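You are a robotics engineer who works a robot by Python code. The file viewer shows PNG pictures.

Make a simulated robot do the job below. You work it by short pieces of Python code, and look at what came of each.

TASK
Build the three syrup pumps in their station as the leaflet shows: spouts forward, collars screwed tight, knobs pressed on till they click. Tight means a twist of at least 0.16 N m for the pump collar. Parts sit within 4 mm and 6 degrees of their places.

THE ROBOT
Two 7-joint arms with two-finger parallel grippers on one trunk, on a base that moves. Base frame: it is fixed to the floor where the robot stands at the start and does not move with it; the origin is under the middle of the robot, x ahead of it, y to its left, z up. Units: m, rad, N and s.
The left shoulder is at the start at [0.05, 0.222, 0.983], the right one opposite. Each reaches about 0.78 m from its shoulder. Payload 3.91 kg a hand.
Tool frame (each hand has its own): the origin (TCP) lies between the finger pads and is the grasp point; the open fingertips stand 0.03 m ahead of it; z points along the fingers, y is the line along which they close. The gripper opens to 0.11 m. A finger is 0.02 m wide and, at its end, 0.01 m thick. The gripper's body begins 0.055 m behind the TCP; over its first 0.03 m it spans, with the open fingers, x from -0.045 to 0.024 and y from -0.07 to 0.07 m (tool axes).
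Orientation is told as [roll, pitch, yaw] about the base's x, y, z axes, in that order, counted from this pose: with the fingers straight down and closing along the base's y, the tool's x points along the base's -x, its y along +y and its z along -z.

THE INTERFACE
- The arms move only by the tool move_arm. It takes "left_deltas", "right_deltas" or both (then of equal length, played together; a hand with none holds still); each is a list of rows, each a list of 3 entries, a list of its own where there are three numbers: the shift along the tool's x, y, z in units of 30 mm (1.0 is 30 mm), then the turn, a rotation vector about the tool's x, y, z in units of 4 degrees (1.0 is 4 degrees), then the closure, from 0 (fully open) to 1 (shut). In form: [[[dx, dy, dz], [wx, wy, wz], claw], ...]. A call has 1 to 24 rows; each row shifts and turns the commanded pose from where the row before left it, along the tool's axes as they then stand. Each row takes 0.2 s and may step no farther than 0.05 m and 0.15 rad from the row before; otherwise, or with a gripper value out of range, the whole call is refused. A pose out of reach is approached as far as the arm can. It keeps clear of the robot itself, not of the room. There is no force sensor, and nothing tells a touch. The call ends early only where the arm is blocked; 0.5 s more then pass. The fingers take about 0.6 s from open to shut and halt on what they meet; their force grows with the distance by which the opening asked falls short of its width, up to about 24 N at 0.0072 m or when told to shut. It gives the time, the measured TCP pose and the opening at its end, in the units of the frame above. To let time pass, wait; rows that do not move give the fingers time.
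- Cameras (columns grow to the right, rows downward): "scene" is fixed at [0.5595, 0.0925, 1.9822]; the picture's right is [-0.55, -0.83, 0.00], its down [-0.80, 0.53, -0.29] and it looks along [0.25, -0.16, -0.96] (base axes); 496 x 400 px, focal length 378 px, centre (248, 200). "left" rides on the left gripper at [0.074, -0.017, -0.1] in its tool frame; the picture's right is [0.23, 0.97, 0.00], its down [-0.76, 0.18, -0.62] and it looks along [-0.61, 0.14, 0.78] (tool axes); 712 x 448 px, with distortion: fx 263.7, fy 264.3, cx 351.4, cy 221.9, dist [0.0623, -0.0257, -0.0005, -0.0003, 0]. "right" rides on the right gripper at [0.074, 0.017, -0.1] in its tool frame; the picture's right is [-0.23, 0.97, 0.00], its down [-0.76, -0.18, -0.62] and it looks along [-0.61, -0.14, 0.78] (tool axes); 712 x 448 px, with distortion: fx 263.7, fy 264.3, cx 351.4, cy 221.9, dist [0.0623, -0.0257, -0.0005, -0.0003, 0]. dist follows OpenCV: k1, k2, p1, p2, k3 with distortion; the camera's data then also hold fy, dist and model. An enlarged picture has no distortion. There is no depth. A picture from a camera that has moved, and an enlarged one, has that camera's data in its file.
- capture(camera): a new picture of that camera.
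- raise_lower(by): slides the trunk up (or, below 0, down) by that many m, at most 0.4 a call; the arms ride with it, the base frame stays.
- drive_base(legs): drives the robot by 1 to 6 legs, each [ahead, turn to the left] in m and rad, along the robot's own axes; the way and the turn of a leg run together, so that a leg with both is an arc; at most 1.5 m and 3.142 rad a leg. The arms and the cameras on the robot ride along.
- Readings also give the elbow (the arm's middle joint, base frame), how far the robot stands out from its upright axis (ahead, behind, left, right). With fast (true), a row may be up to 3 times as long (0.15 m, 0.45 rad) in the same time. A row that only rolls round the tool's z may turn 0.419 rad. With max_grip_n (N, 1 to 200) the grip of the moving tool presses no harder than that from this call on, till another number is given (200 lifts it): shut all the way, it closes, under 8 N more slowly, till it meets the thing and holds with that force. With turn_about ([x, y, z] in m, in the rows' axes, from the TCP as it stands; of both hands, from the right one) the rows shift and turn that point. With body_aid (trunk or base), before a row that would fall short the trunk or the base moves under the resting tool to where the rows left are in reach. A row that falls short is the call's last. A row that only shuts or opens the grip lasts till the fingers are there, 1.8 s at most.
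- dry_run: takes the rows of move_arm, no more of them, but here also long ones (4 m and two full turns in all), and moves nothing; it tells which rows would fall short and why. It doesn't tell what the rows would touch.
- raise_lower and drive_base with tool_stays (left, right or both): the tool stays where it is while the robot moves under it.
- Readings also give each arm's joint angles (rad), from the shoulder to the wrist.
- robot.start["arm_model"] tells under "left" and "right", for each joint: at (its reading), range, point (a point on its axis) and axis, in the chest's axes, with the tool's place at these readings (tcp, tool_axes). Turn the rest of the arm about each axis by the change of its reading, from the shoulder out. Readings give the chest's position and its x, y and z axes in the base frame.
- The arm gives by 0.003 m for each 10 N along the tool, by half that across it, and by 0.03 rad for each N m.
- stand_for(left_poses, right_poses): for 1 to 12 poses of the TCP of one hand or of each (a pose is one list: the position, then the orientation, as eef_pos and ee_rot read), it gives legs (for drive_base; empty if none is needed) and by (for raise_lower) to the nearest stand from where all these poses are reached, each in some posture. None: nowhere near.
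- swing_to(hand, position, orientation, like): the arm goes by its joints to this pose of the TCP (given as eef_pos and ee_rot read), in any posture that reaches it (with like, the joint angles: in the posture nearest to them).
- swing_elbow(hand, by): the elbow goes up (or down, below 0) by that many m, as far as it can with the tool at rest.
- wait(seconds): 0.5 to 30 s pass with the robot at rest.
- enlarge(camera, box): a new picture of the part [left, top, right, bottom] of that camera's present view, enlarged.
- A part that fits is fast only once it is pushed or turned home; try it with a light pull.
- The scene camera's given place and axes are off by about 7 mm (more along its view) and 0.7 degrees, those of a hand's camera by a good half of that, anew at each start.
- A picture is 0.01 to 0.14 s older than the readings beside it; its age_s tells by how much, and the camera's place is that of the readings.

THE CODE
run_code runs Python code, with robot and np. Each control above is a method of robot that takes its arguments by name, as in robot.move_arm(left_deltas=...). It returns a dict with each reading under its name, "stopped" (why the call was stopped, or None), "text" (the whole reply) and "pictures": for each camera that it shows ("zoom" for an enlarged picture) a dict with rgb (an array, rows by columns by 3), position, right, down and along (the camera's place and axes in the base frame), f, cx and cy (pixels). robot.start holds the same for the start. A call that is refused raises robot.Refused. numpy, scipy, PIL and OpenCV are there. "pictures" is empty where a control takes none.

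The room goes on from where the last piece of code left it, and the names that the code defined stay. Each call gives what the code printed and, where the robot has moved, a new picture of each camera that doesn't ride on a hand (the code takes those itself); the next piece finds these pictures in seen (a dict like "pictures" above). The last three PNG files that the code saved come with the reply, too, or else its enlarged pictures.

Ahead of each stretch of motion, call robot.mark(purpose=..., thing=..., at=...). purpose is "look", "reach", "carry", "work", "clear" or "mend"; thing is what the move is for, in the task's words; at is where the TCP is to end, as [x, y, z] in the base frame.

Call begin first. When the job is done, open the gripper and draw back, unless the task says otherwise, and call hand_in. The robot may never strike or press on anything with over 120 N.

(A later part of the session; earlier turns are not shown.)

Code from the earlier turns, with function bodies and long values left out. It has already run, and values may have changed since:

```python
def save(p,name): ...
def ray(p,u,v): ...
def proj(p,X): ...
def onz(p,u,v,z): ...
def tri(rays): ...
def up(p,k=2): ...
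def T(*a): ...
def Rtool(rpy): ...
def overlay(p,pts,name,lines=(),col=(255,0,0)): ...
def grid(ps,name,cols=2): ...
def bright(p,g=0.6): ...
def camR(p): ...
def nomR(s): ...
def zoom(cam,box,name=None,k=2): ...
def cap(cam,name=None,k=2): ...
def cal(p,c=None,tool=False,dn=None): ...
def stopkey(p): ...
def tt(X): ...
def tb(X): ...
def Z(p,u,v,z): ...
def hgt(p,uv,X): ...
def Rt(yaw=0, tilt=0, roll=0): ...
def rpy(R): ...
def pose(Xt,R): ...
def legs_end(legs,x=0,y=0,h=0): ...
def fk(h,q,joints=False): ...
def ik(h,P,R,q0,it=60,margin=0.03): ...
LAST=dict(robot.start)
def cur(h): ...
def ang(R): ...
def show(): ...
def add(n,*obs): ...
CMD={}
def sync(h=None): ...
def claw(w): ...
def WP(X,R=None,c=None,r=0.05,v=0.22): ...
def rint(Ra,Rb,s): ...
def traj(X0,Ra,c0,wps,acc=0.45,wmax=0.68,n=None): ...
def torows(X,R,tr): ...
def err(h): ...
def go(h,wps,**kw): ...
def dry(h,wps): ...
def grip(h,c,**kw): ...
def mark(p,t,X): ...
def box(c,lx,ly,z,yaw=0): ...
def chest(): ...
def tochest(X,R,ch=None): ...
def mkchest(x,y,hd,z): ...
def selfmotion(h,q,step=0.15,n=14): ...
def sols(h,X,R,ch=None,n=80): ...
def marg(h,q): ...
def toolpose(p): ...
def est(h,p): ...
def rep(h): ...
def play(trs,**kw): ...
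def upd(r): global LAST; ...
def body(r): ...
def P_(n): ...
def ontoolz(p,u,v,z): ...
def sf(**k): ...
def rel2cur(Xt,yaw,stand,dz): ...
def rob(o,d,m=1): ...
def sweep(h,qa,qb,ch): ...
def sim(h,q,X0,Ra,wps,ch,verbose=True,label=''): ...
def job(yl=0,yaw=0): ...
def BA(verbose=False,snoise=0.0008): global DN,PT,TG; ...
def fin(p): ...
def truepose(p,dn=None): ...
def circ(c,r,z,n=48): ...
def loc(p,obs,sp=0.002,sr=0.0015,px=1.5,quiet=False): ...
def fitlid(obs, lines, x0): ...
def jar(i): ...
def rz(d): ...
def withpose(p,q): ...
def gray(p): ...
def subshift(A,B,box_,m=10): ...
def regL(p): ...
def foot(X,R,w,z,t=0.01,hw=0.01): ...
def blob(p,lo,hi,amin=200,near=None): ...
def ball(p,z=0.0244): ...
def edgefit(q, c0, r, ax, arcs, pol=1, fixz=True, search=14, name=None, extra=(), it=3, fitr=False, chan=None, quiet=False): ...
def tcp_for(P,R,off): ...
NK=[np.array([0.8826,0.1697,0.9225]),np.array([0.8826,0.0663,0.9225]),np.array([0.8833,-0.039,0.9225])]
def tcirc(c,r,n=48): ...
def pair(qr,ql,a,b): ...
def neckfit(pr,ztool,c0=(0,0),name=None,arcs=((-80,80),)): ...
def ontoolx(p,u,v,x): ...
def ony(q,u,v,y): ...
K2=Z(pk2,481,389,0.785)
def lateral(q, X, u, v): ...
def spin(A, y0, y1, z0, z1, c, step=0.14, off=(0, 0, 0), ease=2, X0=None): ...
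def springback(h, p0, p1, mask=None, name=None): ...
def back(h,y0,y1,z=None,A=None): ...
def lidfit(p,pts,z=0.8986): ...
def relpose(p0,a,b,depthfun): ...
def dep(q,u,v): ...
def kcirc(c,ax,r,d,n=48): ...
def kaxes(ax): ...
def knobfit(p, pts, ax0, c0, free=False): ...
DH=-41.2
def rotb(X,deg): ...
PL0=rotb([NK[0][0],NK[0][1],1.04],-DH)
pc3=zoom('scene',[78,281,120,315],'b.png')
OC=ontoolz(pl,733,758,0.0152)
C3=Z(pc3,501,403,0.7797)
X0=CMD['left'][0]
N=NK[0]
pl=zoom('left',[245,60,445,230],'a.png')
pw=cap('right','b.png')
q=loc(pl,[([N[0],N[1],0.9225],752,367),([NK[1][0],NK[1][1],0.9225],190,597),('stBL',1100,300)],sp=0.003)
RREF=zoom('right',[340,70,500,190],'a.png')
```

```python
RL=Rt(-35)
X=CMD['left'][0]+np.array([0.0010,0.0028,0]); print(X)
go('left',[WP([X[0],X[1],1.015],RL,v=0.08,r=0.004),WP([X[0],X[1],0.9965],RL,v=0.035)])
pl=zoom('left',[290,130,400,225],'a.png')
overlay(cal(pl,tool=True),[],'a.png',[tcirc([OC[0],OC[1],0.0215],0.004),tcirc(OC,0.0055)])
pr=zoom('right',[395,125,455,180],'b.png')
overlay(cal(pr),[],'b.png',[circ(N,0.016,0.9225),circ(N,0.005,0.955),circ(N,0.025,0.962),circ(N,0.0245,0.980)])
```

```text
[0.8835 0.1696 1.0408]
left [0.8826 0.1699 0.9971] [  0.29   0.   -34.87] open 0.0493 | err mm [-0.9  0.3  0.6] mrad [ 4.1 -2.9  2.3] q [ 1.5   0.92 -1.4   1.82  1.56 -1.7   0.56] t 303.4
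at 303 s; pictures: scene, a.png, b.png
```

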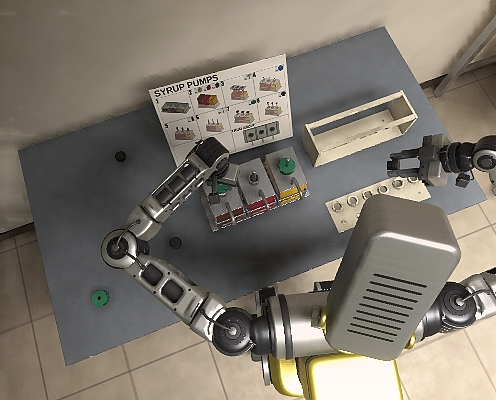

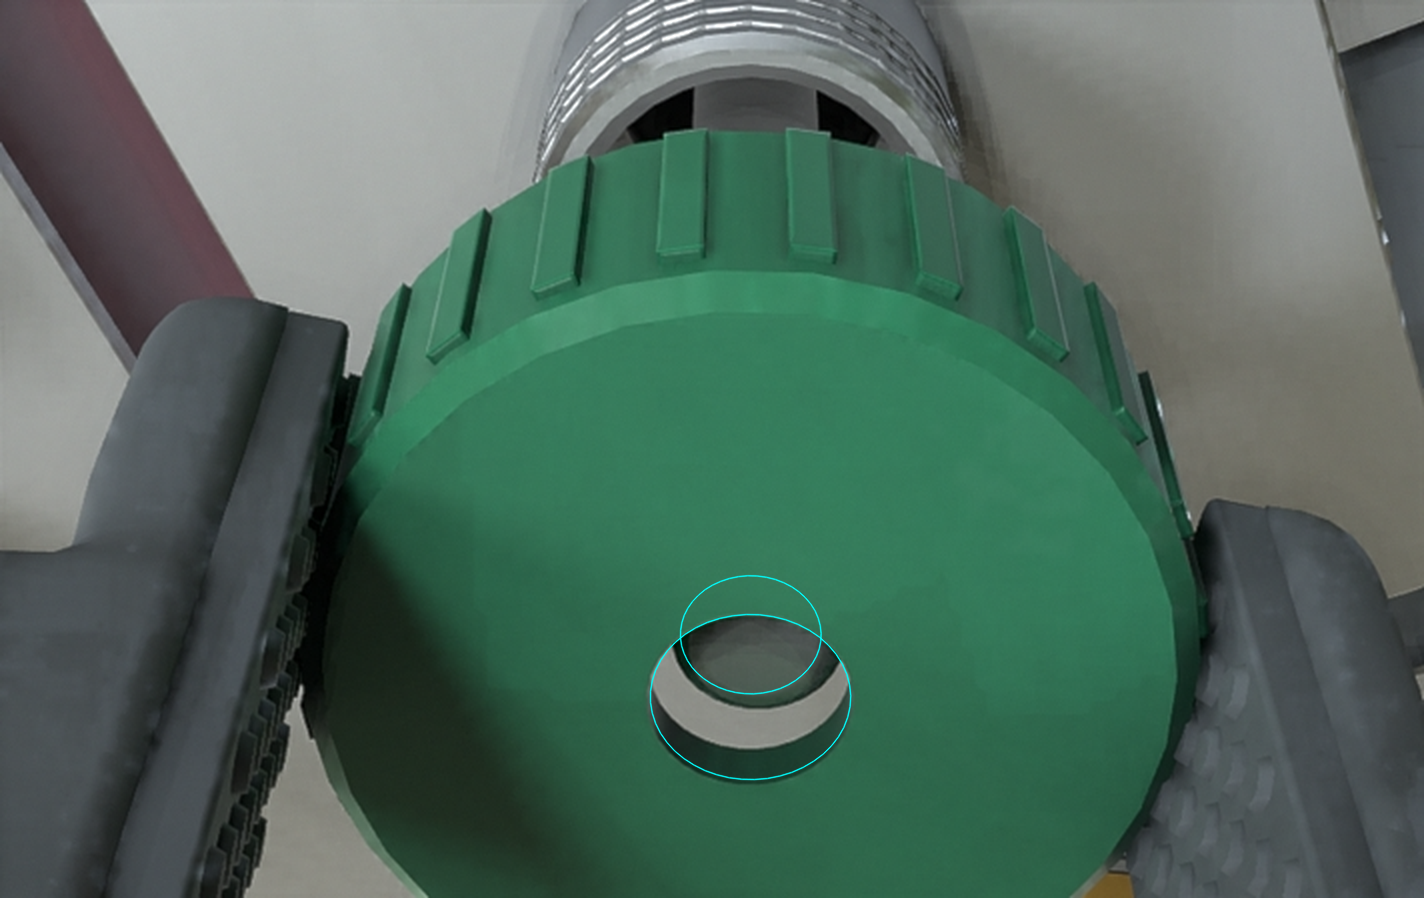

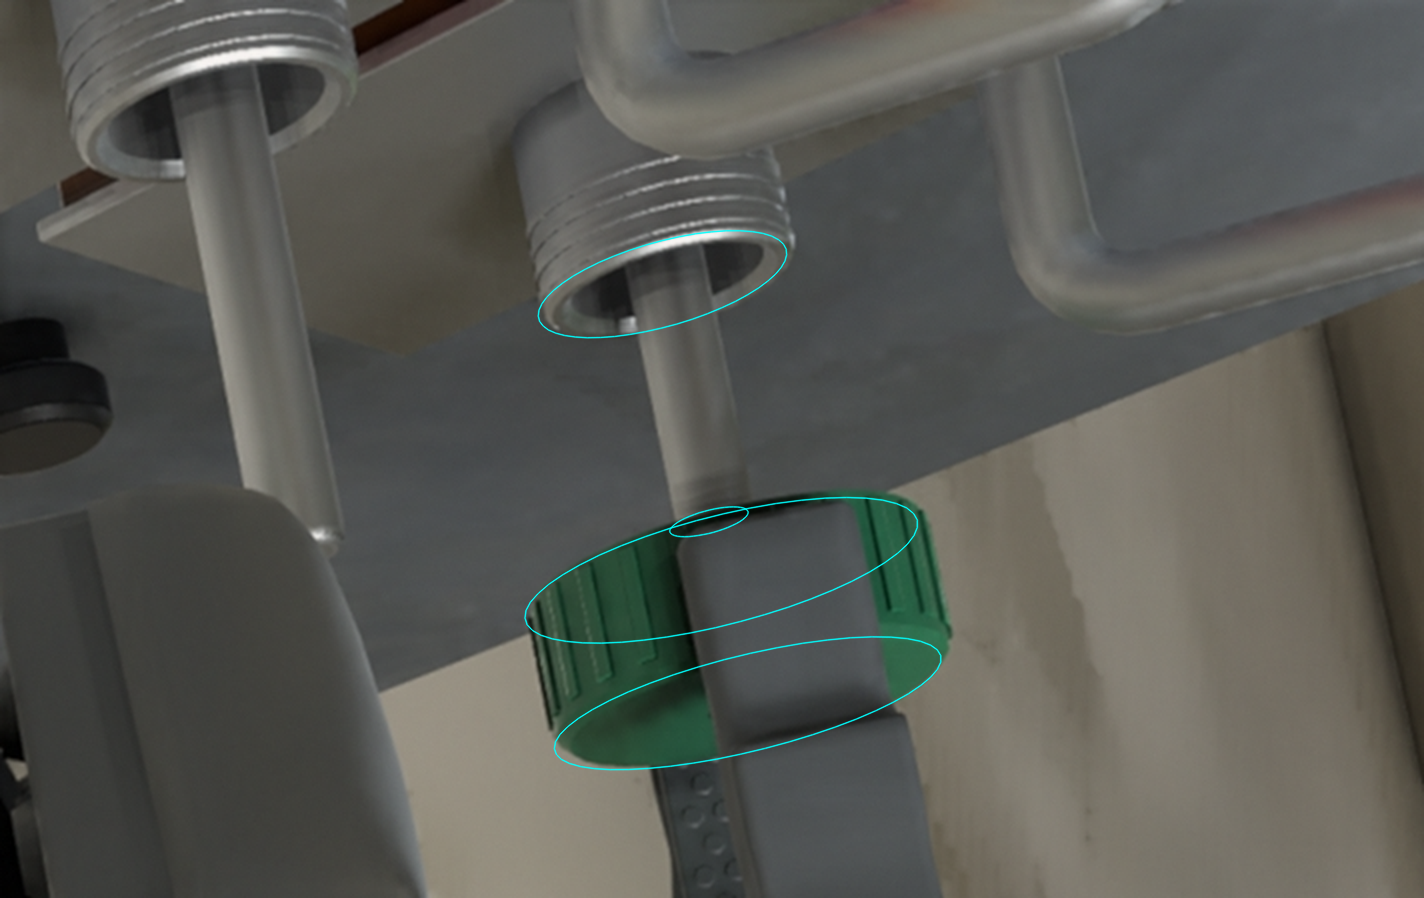

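```python
X=CMD['left'][0]+np.array([0.0005,0.0,0])
go('left',[WP([X[0],X[1],0.987],RL,v=0.02,r=0.002),WP([X[0]-0.0005,X[1],0.961],RL,v=0.045,r=0.002),WP([X[0]-0.0006,X[1],0.9512],RL,v=0.02)])
pl=zoom('left',[290,130,400,225],'a.png')
pr=zoom('right',[395,125,455,180],'b.png')
overlay(cal(pr),[],'b.png',[circ(N,0.005,0.9745),circ(N,0.025,0.9197),circ(N,0.0245,0.9377)])
```

```text
left [0.8825 0.171  0.9536] [  0.29   0.   -34.87] open 0.0493 | err mm [-0.9  1.4  2.4] mrad [ 4.1 -2.9  2.3] q [ 1.42  0.92 -1.43  1.82  1.48 -1.61  0.55] t 305.2
at 305 s; pictures: scene, a.png, b.png
```

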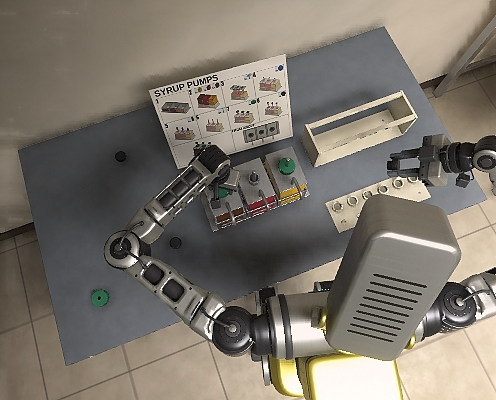

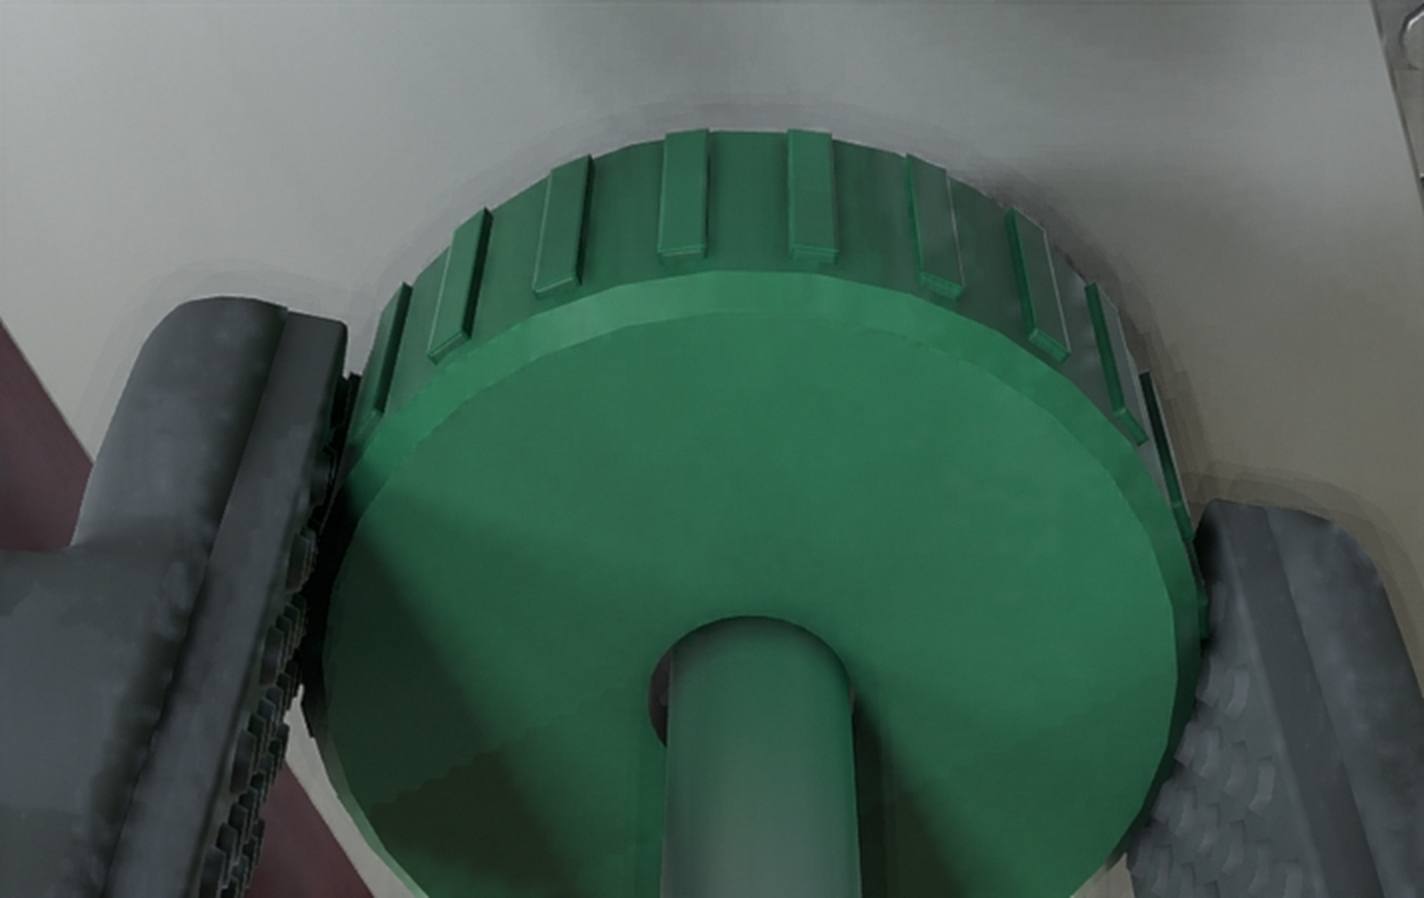

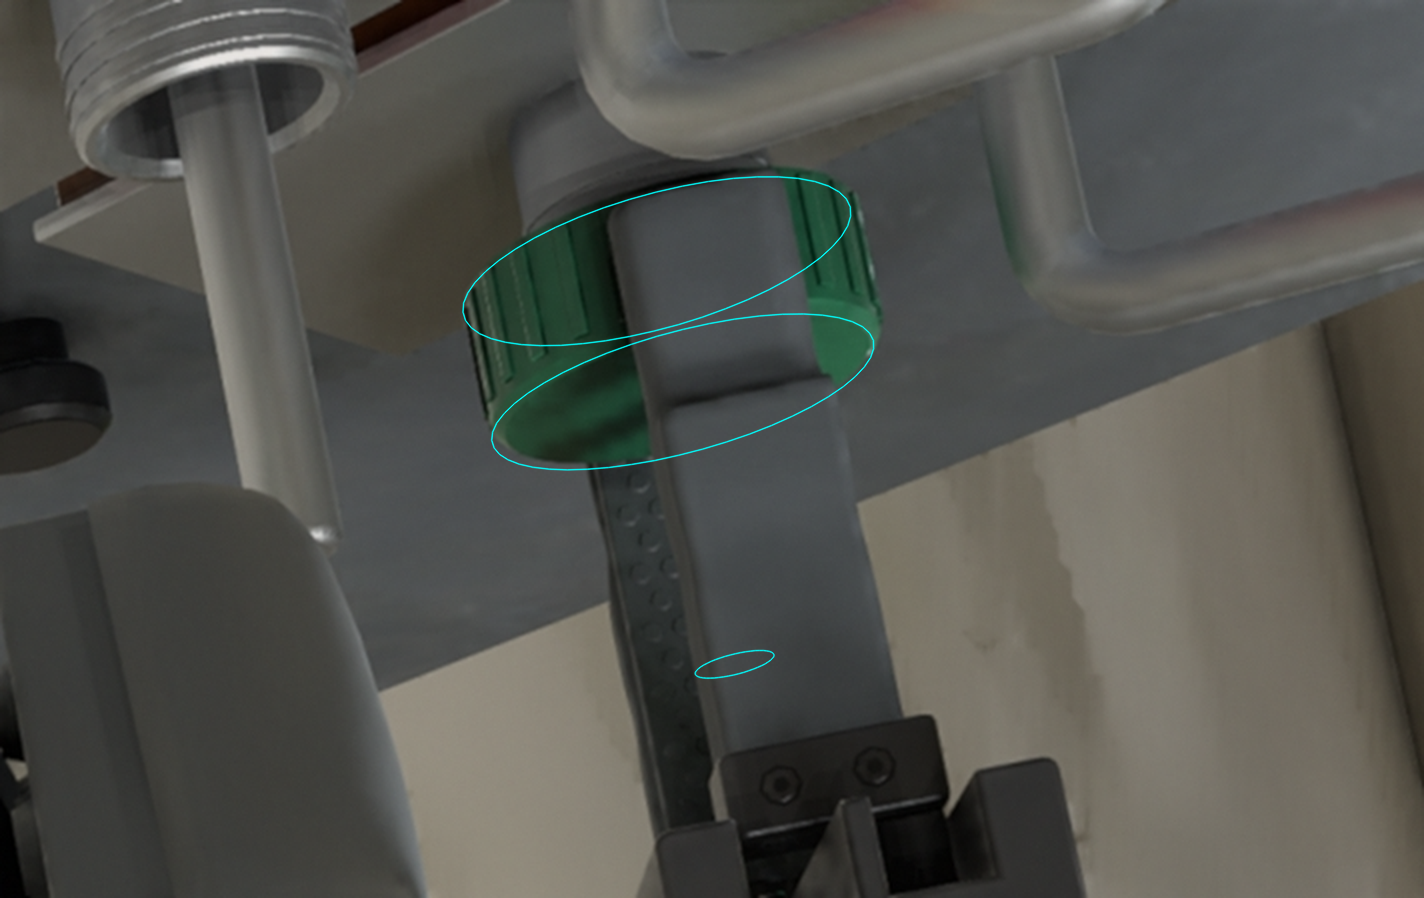

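```python
A1=np.array([0.8832,0.1698])
mark('work','pump collar 2',[A1[0],A1[1],0.945])
play({'left':spin(A1,-35,-229,0.9512,0.9497,1.0,step=0.2,X0=CMD['left'][0])})
pl=zoom('left',[290,130,400,225],'a.png')
pr=zoom('right',[395,125,455,180],'b.png')
overlay(cal(pr),[],'b.png',[circ(N,0.005,0.9745),circ(N,0.025,0.9176),circ(N,0.0245,0.9356)])
print([ (k,v) for k,v in LAST.items() if 'allow' in k])
```

```text
left [0.882  0.1713 0.9517] [  0.06   0.17 131.06] open 0.0493 | err mm [-1.2  1.5  2. ] mrad [-2.9 -1.2  1.1] q [ 1.46  0.92 -1.5   1.82  1.5  -1.57 -2.84] t 309.4
[("left joints allow a turn about the tool's z of", [0.175, -5.76])]
at 309 s; pictures: scene, a.png, b.png
```

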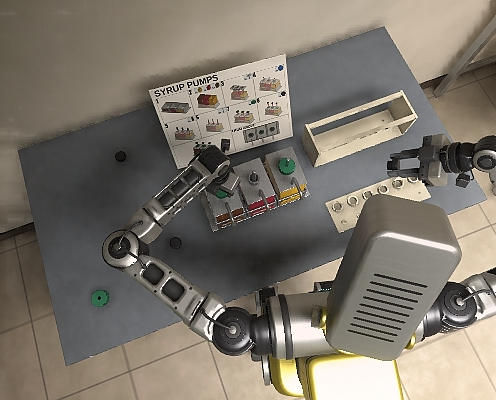

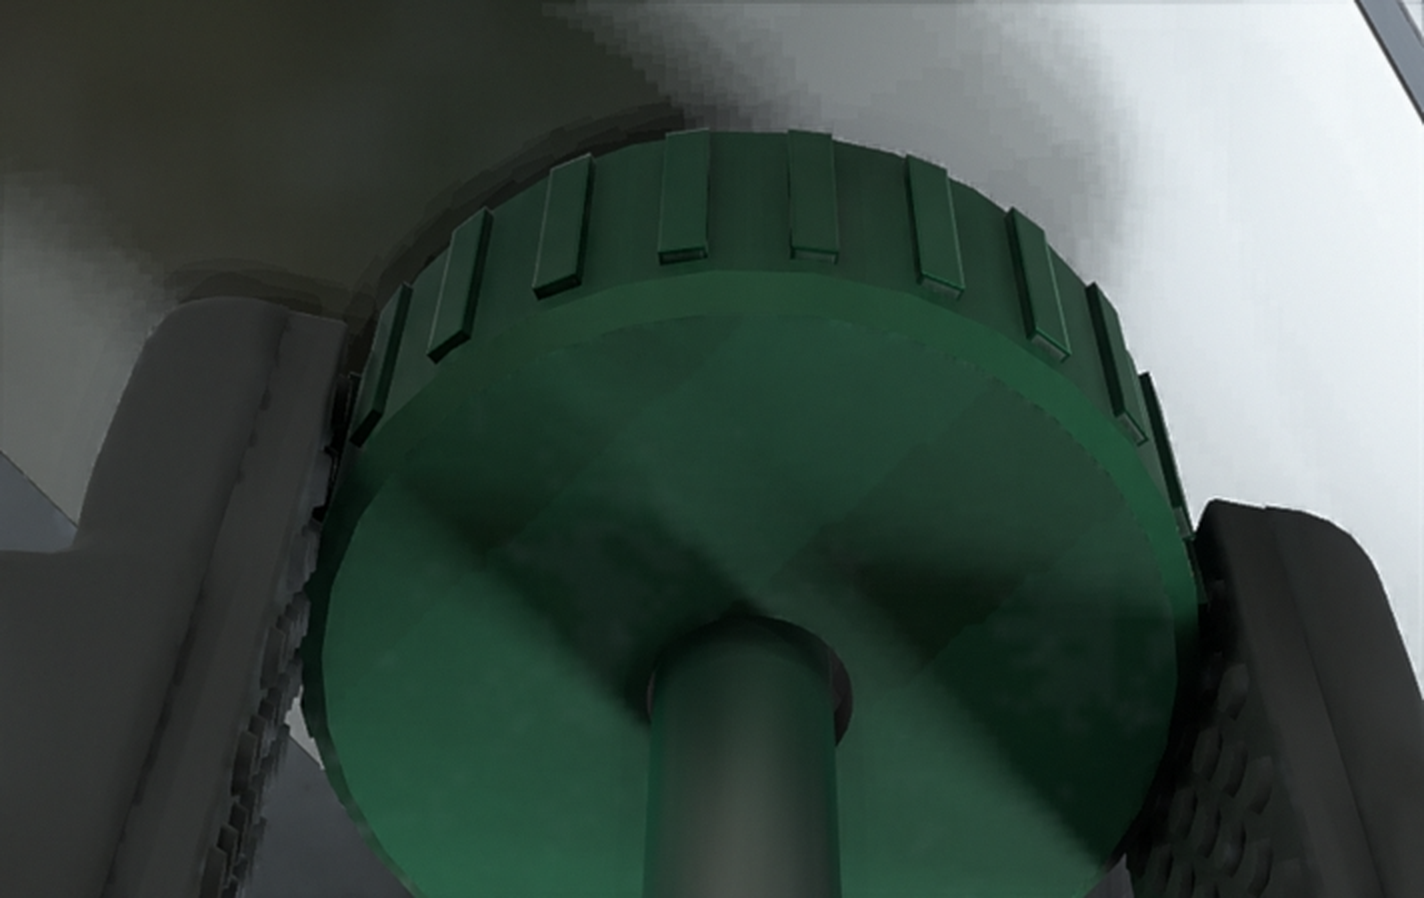

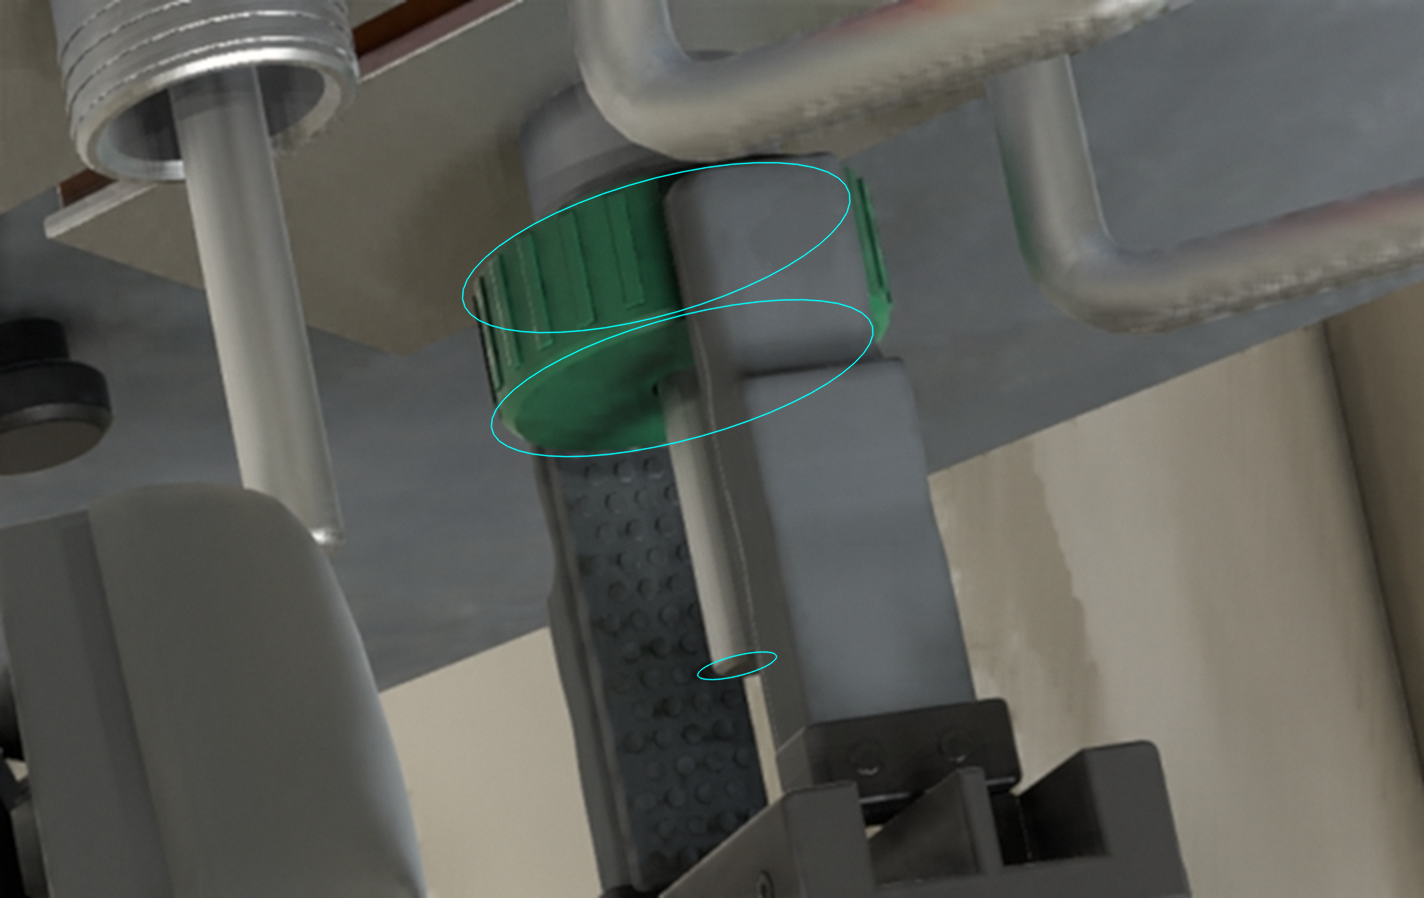

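```python
A1=np.array([0.8835,0.1697])
for z0 in (0.9495,0.9478):
    grip('left',claw(0.0565))
    back('left',-229,92,z0,A1)
    grip('left',1.0,max_grip_n=10)
    pa=zoom('left',[290,130,400,225],'a.png')
    play({'left':spin(A1,92,-229,z0,z0-0.0027,1.0,step=0.26)})
pl=zoom('left',[290,130,400,225],'b.png')
pr=zoom('right',[395,125,455,180],'c.png')
overlay(cal(pr),[],'c.png',[circ(N,0.005,0.9745),circ(N,0.025,0.9123),circ(N,0.0245,0.9303)])
```

```text
left [0.8841 0.1704 0.9505] [  0.06   0.17 130.83] open 0.0569 | err mm [0.9 0.6 0.8] mrad [-2.9 -1.2 -2.9] q [ 1.46  0.92 -1.5   1.82  1.5  -1.57 -2.84] t 310.0
left [0.8842 0.1702 0.9505] [ 0.06  0.   92.27] open 0.0569 | err mm [0.7 0.5 1. ] mrad [-0.   1.   4.8] q [ 1.38  0.91 -1.39  1.82  1.47 -1.63  2.76] t 313.6
left [0.8838 0.1702 0.9506] [ 0.06  0.   92.27] open 0.0499 | err mm [0.3 0.5 1.1] mrad [-0.   1.   4.8] q [ 1.38  0.92 -1.39  1.82  1.47 -1.63  2.76] t 314.3
left [0.8833 0.1712 0.9474] [  0.17   0.06 130.78] open 0.0499 | err mm [-0.2  1.5  0.6] mrad [-2.7  1.6 -3.9] q [ 1.45  0.92 -1.5   1.82  1.5  -1.56 -2.84] t 319.5
left [0.8834 0.171  0.9475] [  0.17   0.06 130.78] open 0.0567 | err mm [-0.1  1.3  0.7] mrad [-2.7  1.6 -3.9] q [ 1.45  0.92 -1.5   1.82  1.5  -1.56 -2.84] t 320.0
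left [0.8836 0.1718 0.9488] [ 0.23  0.   92.44] open 0.0567 | err mm [0.1 2.1 1. ] mrad [-0.2  4.   7.8] q [ 1.35  0.91 -1.36  1.82  1.45 -1.63  2.76] t 323.6
left [0.8835 0.1719 0.9488] [ 0.17  0.06 92.1 ] open 0.0492 | err mm [-0.   2.2  1. ] mrad [-1.1  3.   1.8] q [ 1.35  0.91 -1.36  1.82  1.45 -1.63  2.76] t 324.3
left [0.8837 0.1702 0.9475] [  0.17   0.11 131.23] open 0.0492 | err mm [0.2 0.5 2.4] mrad [-3.5  0.9  4.1] q [ 1.47  0.92 -1.52  1.82  1.5  -1.56 -2.84] t 330.0
at 330 s; pictures: scene, a.png, b.png, c.png
```

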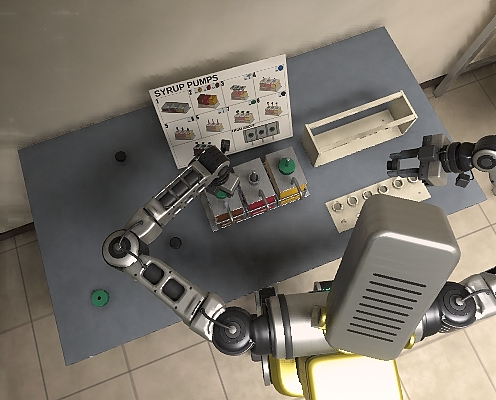

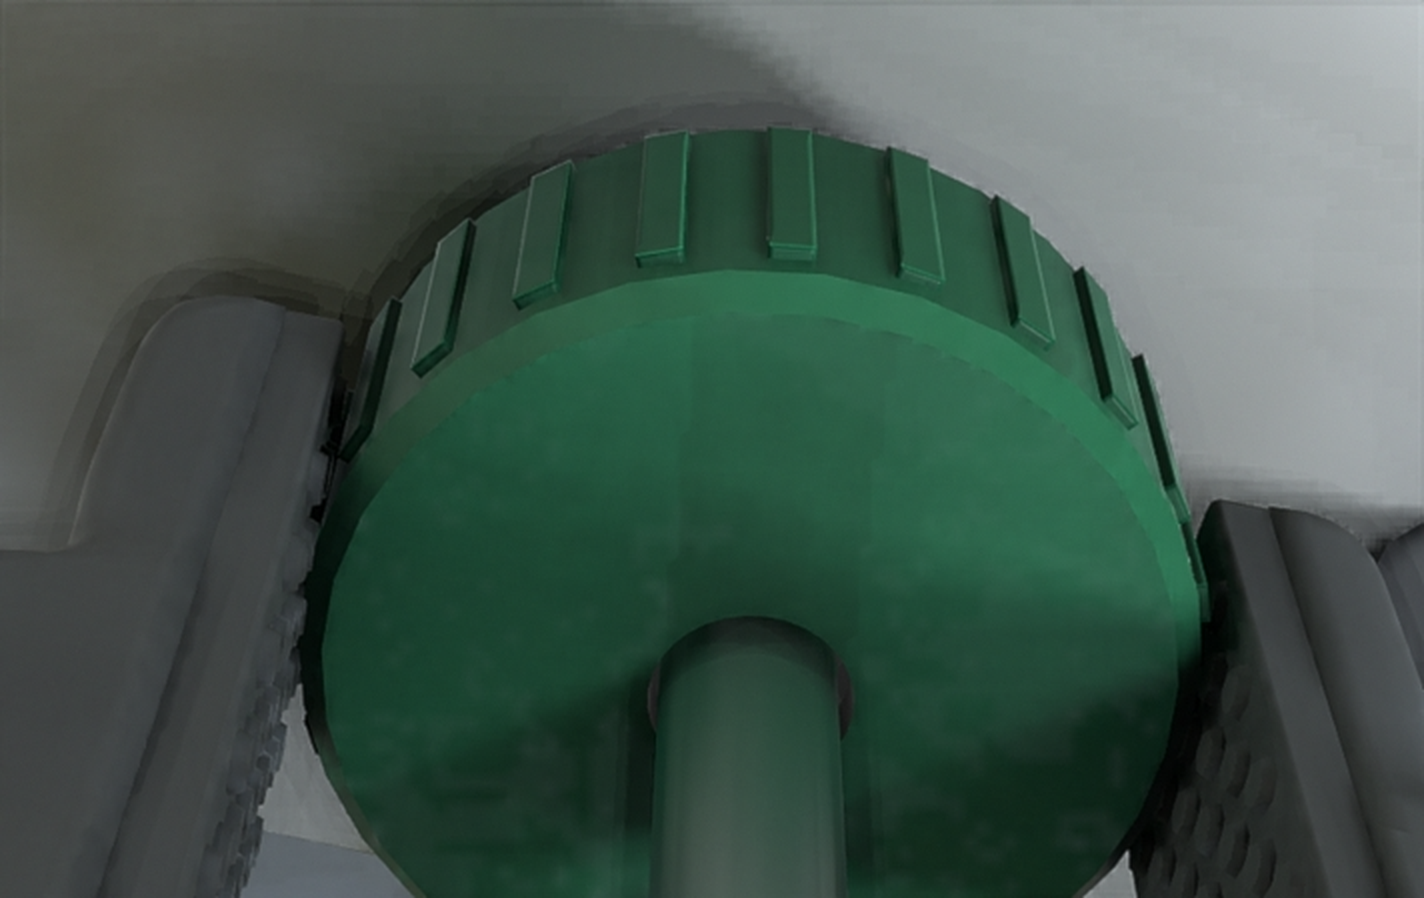

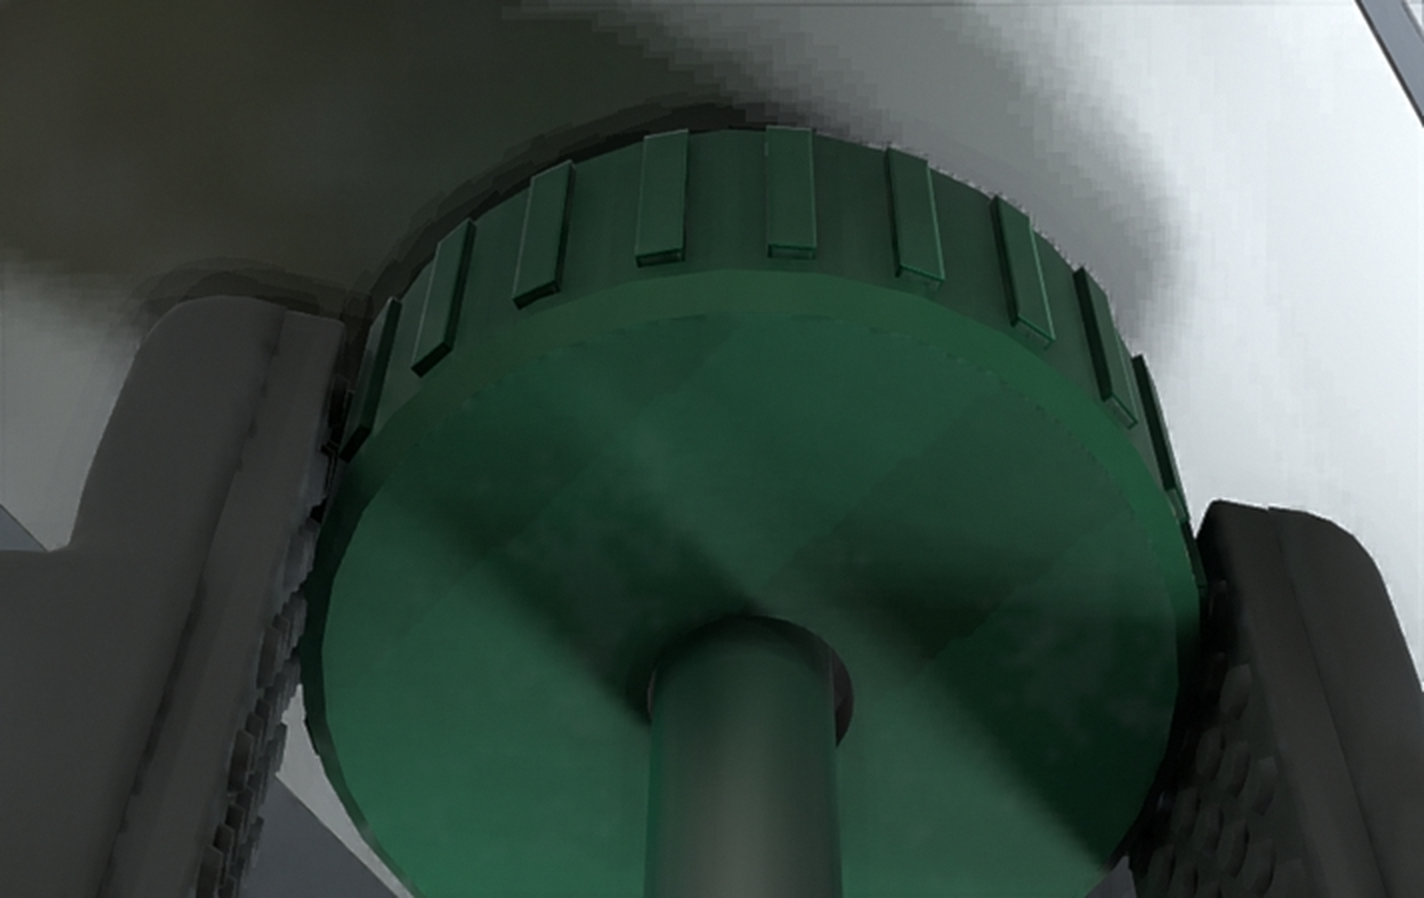

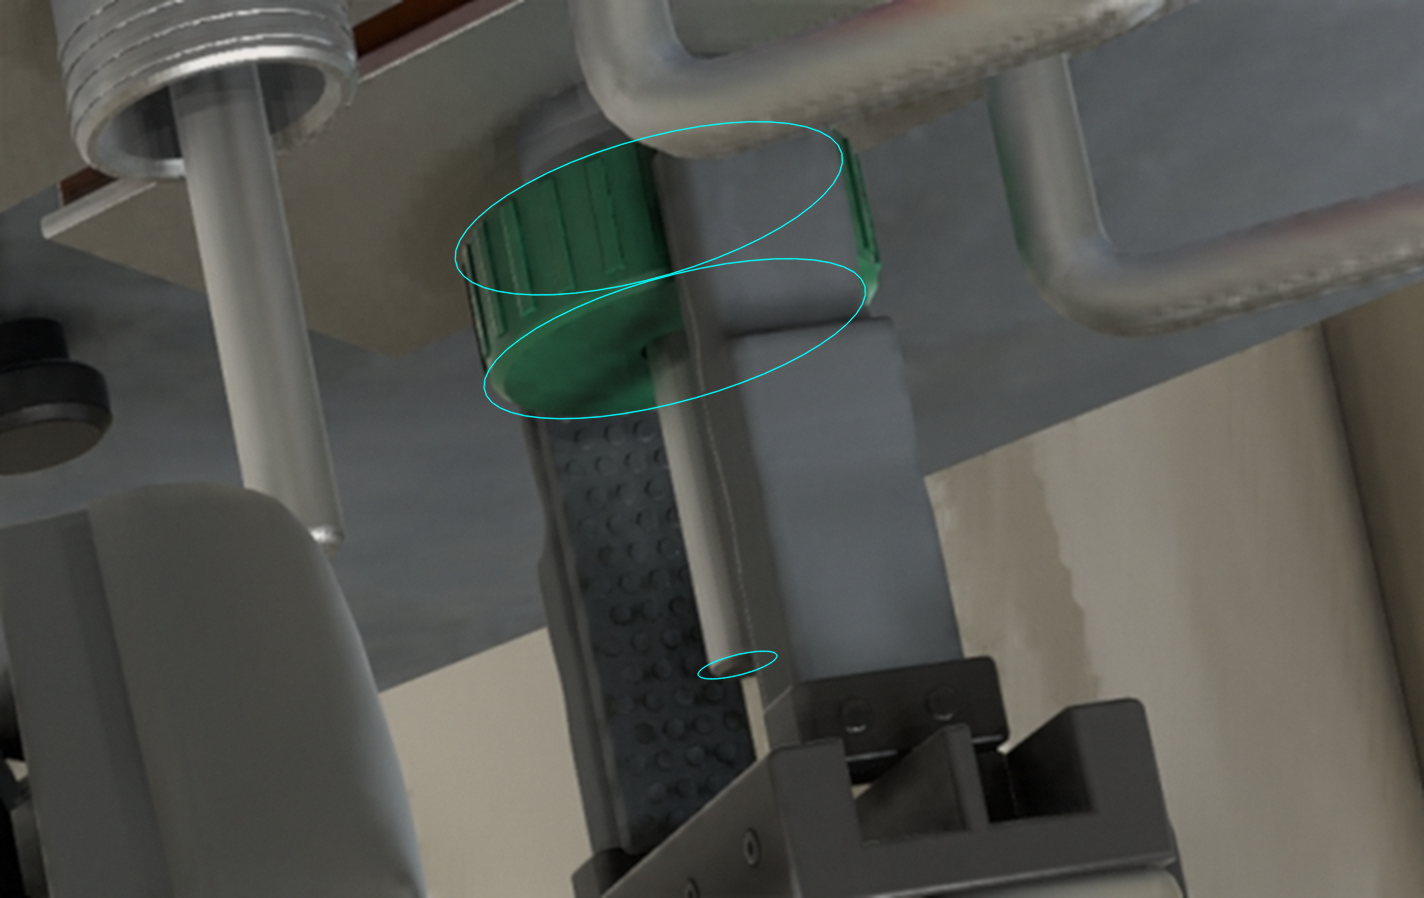

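```python
grip('left',claw(0.0565))
back('left',-229,92,0.9462,A1)
grip('left',1.0,max_grip_n=12)
pa=zoom('left',[290,130,400,225],'a.png')
t1=spin(A1,92,-120,0.9462,0.9445,1.0,step=0.26)[:-2]
y1=ang(t1[-1]['R'])[2]
t2=spin(A1,y1,-178,t1[-1]['X'][2],0.9442,1.0,step=0.14,ease=0)
play({'left':t1+t2})
pl=zoom('left',[290,130,400,225],'b.png')
pr=zoom('right',[395,125,455,180],'c.png')
overlay(cal(pr),[],'c.png',[circ(N,0.005,0.9745),circ(N,0.025,0.9103),circ(N,0.0245,0.9283)])
```

```text
left [0.8836 0.1721 0.9465] [  0.17   0.23 131.35] open 0.0562 | err mm [0.1 2.4 1.4] mrad [-5.  -0.4  6.1] q [ 1.47  0.92 -1.52  1.82  1.51 -1.56 -2.83] t 331.4
left [0.8831 0.1711 0.9485] [ 0.29 -0.11 92.33] open 0.0562 | err mm [-0.4  1.4  2.3] mrad [1.8 5.1 5.8] q [ 1.37  0.91 -1.39  1.81  1.46 -1.62  2.76] t 334.9
left [0.8832 0.1713 0.9476] [ 0.    0.17 91.81] open 0.0482 | err mm [-0.3  1.6  1.4] mrad [-3.  -0.1 -3.2] q [ 1.37  0.92 -1.39  1.82  1.46 -1.62  2.76] t 335.6
left [0.8829 0.171  0.9475] [   0.      0.29 -177.43] open 0.0485 | err mm [-0.6  1.3  3.3] mrad [ 0.2 -5.  10. ] q [ 1.42  0.92 -1.47  1.83  1.48 -1.58 -1.94] t 340.9
at 341 s; pictures: scene, a.png, b.png, c.png
```

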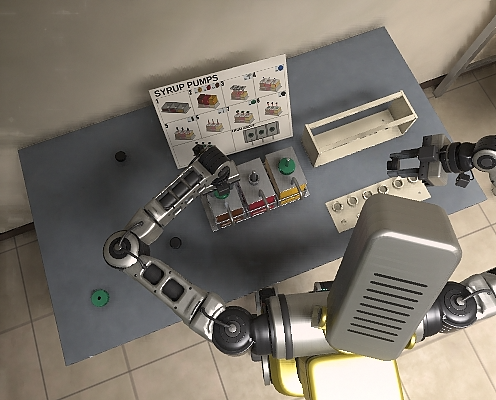

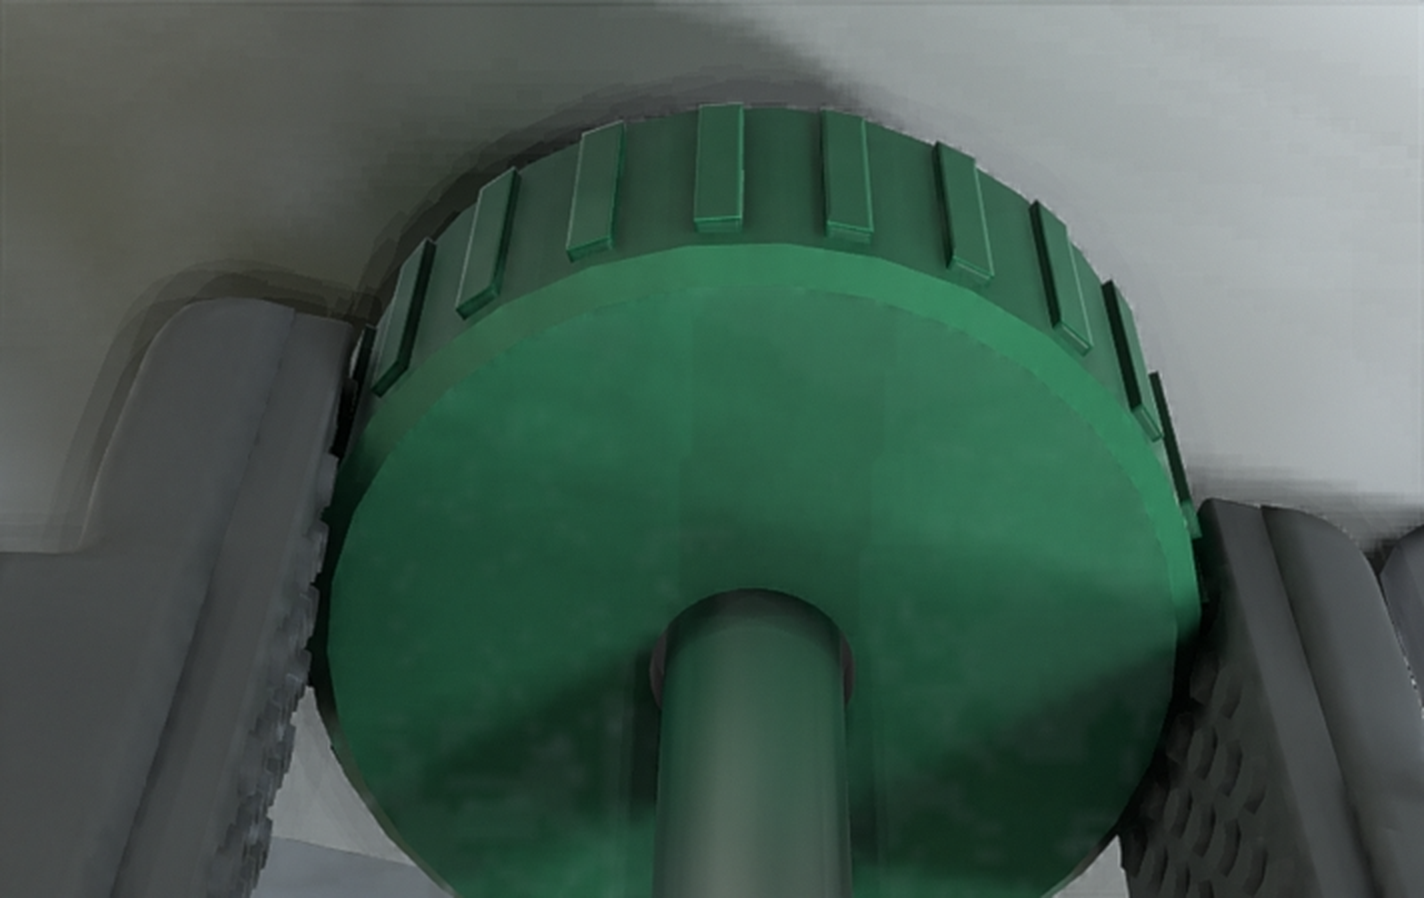

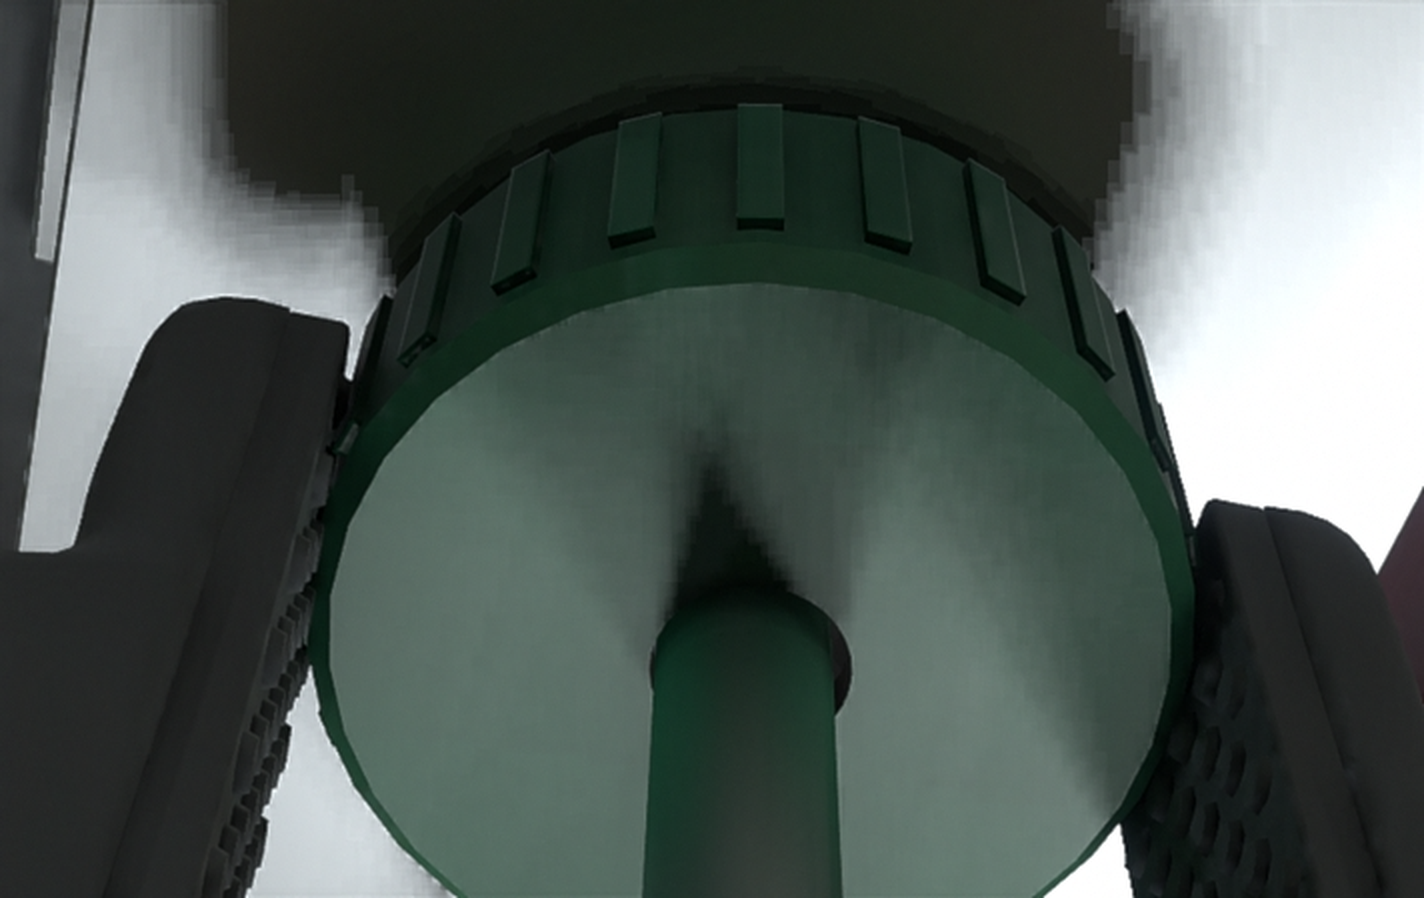

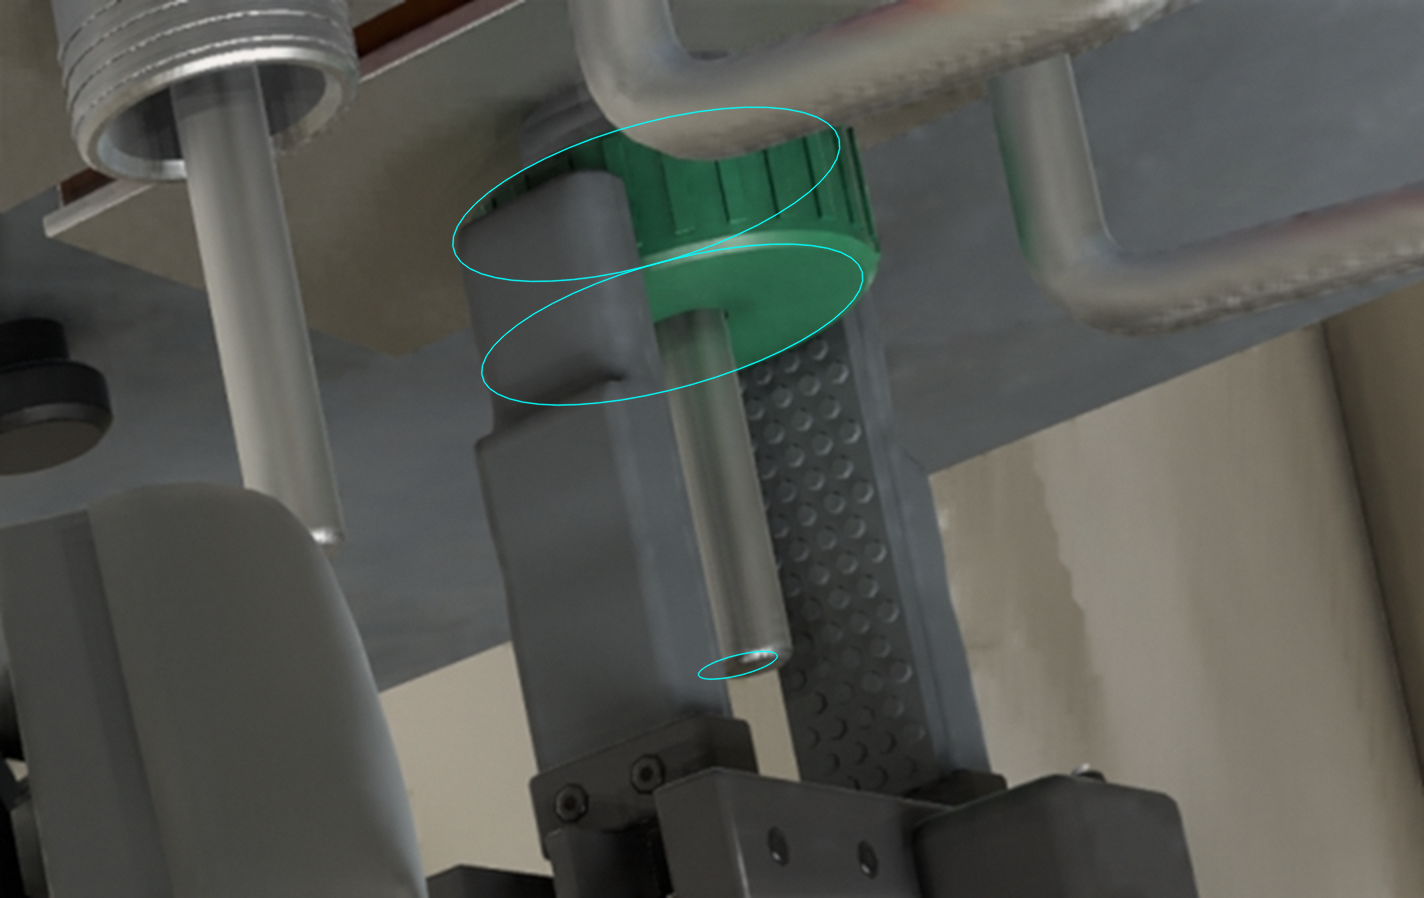

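```python
X0=CMD['left'][0]; Y3=-105
w=[WP([X0[0],X0[1],1.02],Rt(-177),r=0.01,v=0.12),WP([0.83,0.38,1.01],Rt(-150),r=0.1,c=claw(0.068)),WP([C3[0]+0.003,C3[1]-0.008,0.885],Rt(Y3-2),r=0.035),WP([C3[0]+0.001,C3[1]-0.001,0.825],Rt(Y3),v=0.1)]
q=sim('left',LAST['left_joint angles'],*CMD['left'],w,None)
mark('clear','pump collar 2',[X0[0],X0[1],1.02])
grip('left',claw(0.0575))
mark('reach','pump collar 3',[C3[0],C3[1],0.794])
go('left',w)
pl=zoom('left',[245,60,445,230],'a.png')
overlay(cal(pl),[],'a.png',[circ(C3,0.0055,0.7797),circ(C3,0.0245,0.7785)])
ps=zoom('scene',[195,140,315,236],'b.png',k=3)
```

```text
[0.884 0.17  1.02 ] [ 1.56  0.91 -1.39  1.81  1.6  -1.73 -1.93] ok margin 0.27 j6 dq 0.04
 [0.83 0.38 1.01] [ 1.51  1.59 -1.38  2.    1.63 -1.69 -1.94] ok margin 0.28 j6 dq 0.14
 [0.74  0.63  0.885] [ 1.39  1.98 -1.77  1.54  1.66 -1.2  -2.07] ok margin 0.34 j6 dq 0.11
 [0.738 0.637 0.825] [ 1.4   1.88 -1.99  1.43  1.73 -1.   -2.09] ok margin 0.58 j3 dq 0.07
left [0.8826 0.1712 0.9474] [  -0.17   -0.06 -177.83] open 0.0575 | err mm [-0.9  1.5  3.2] mrad [3.  1.1 3. ] q [ 1.42  0.92 -1.47  1.82  1.48 -1.58 -1.95] t 341.5
left [0.737  0.6383 0.831 ] [   0.      0.11 -104.48] open 0.0675 | err mm [-0.9  0.9  6. ] mrad [ 1.9 -0.5  9.1] q [ 1.44  1.91 -1.98  1.44  1.7  -1.05 -2.07] t 346.1
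at 346 s; pictures: scene, a.png, b.png
```

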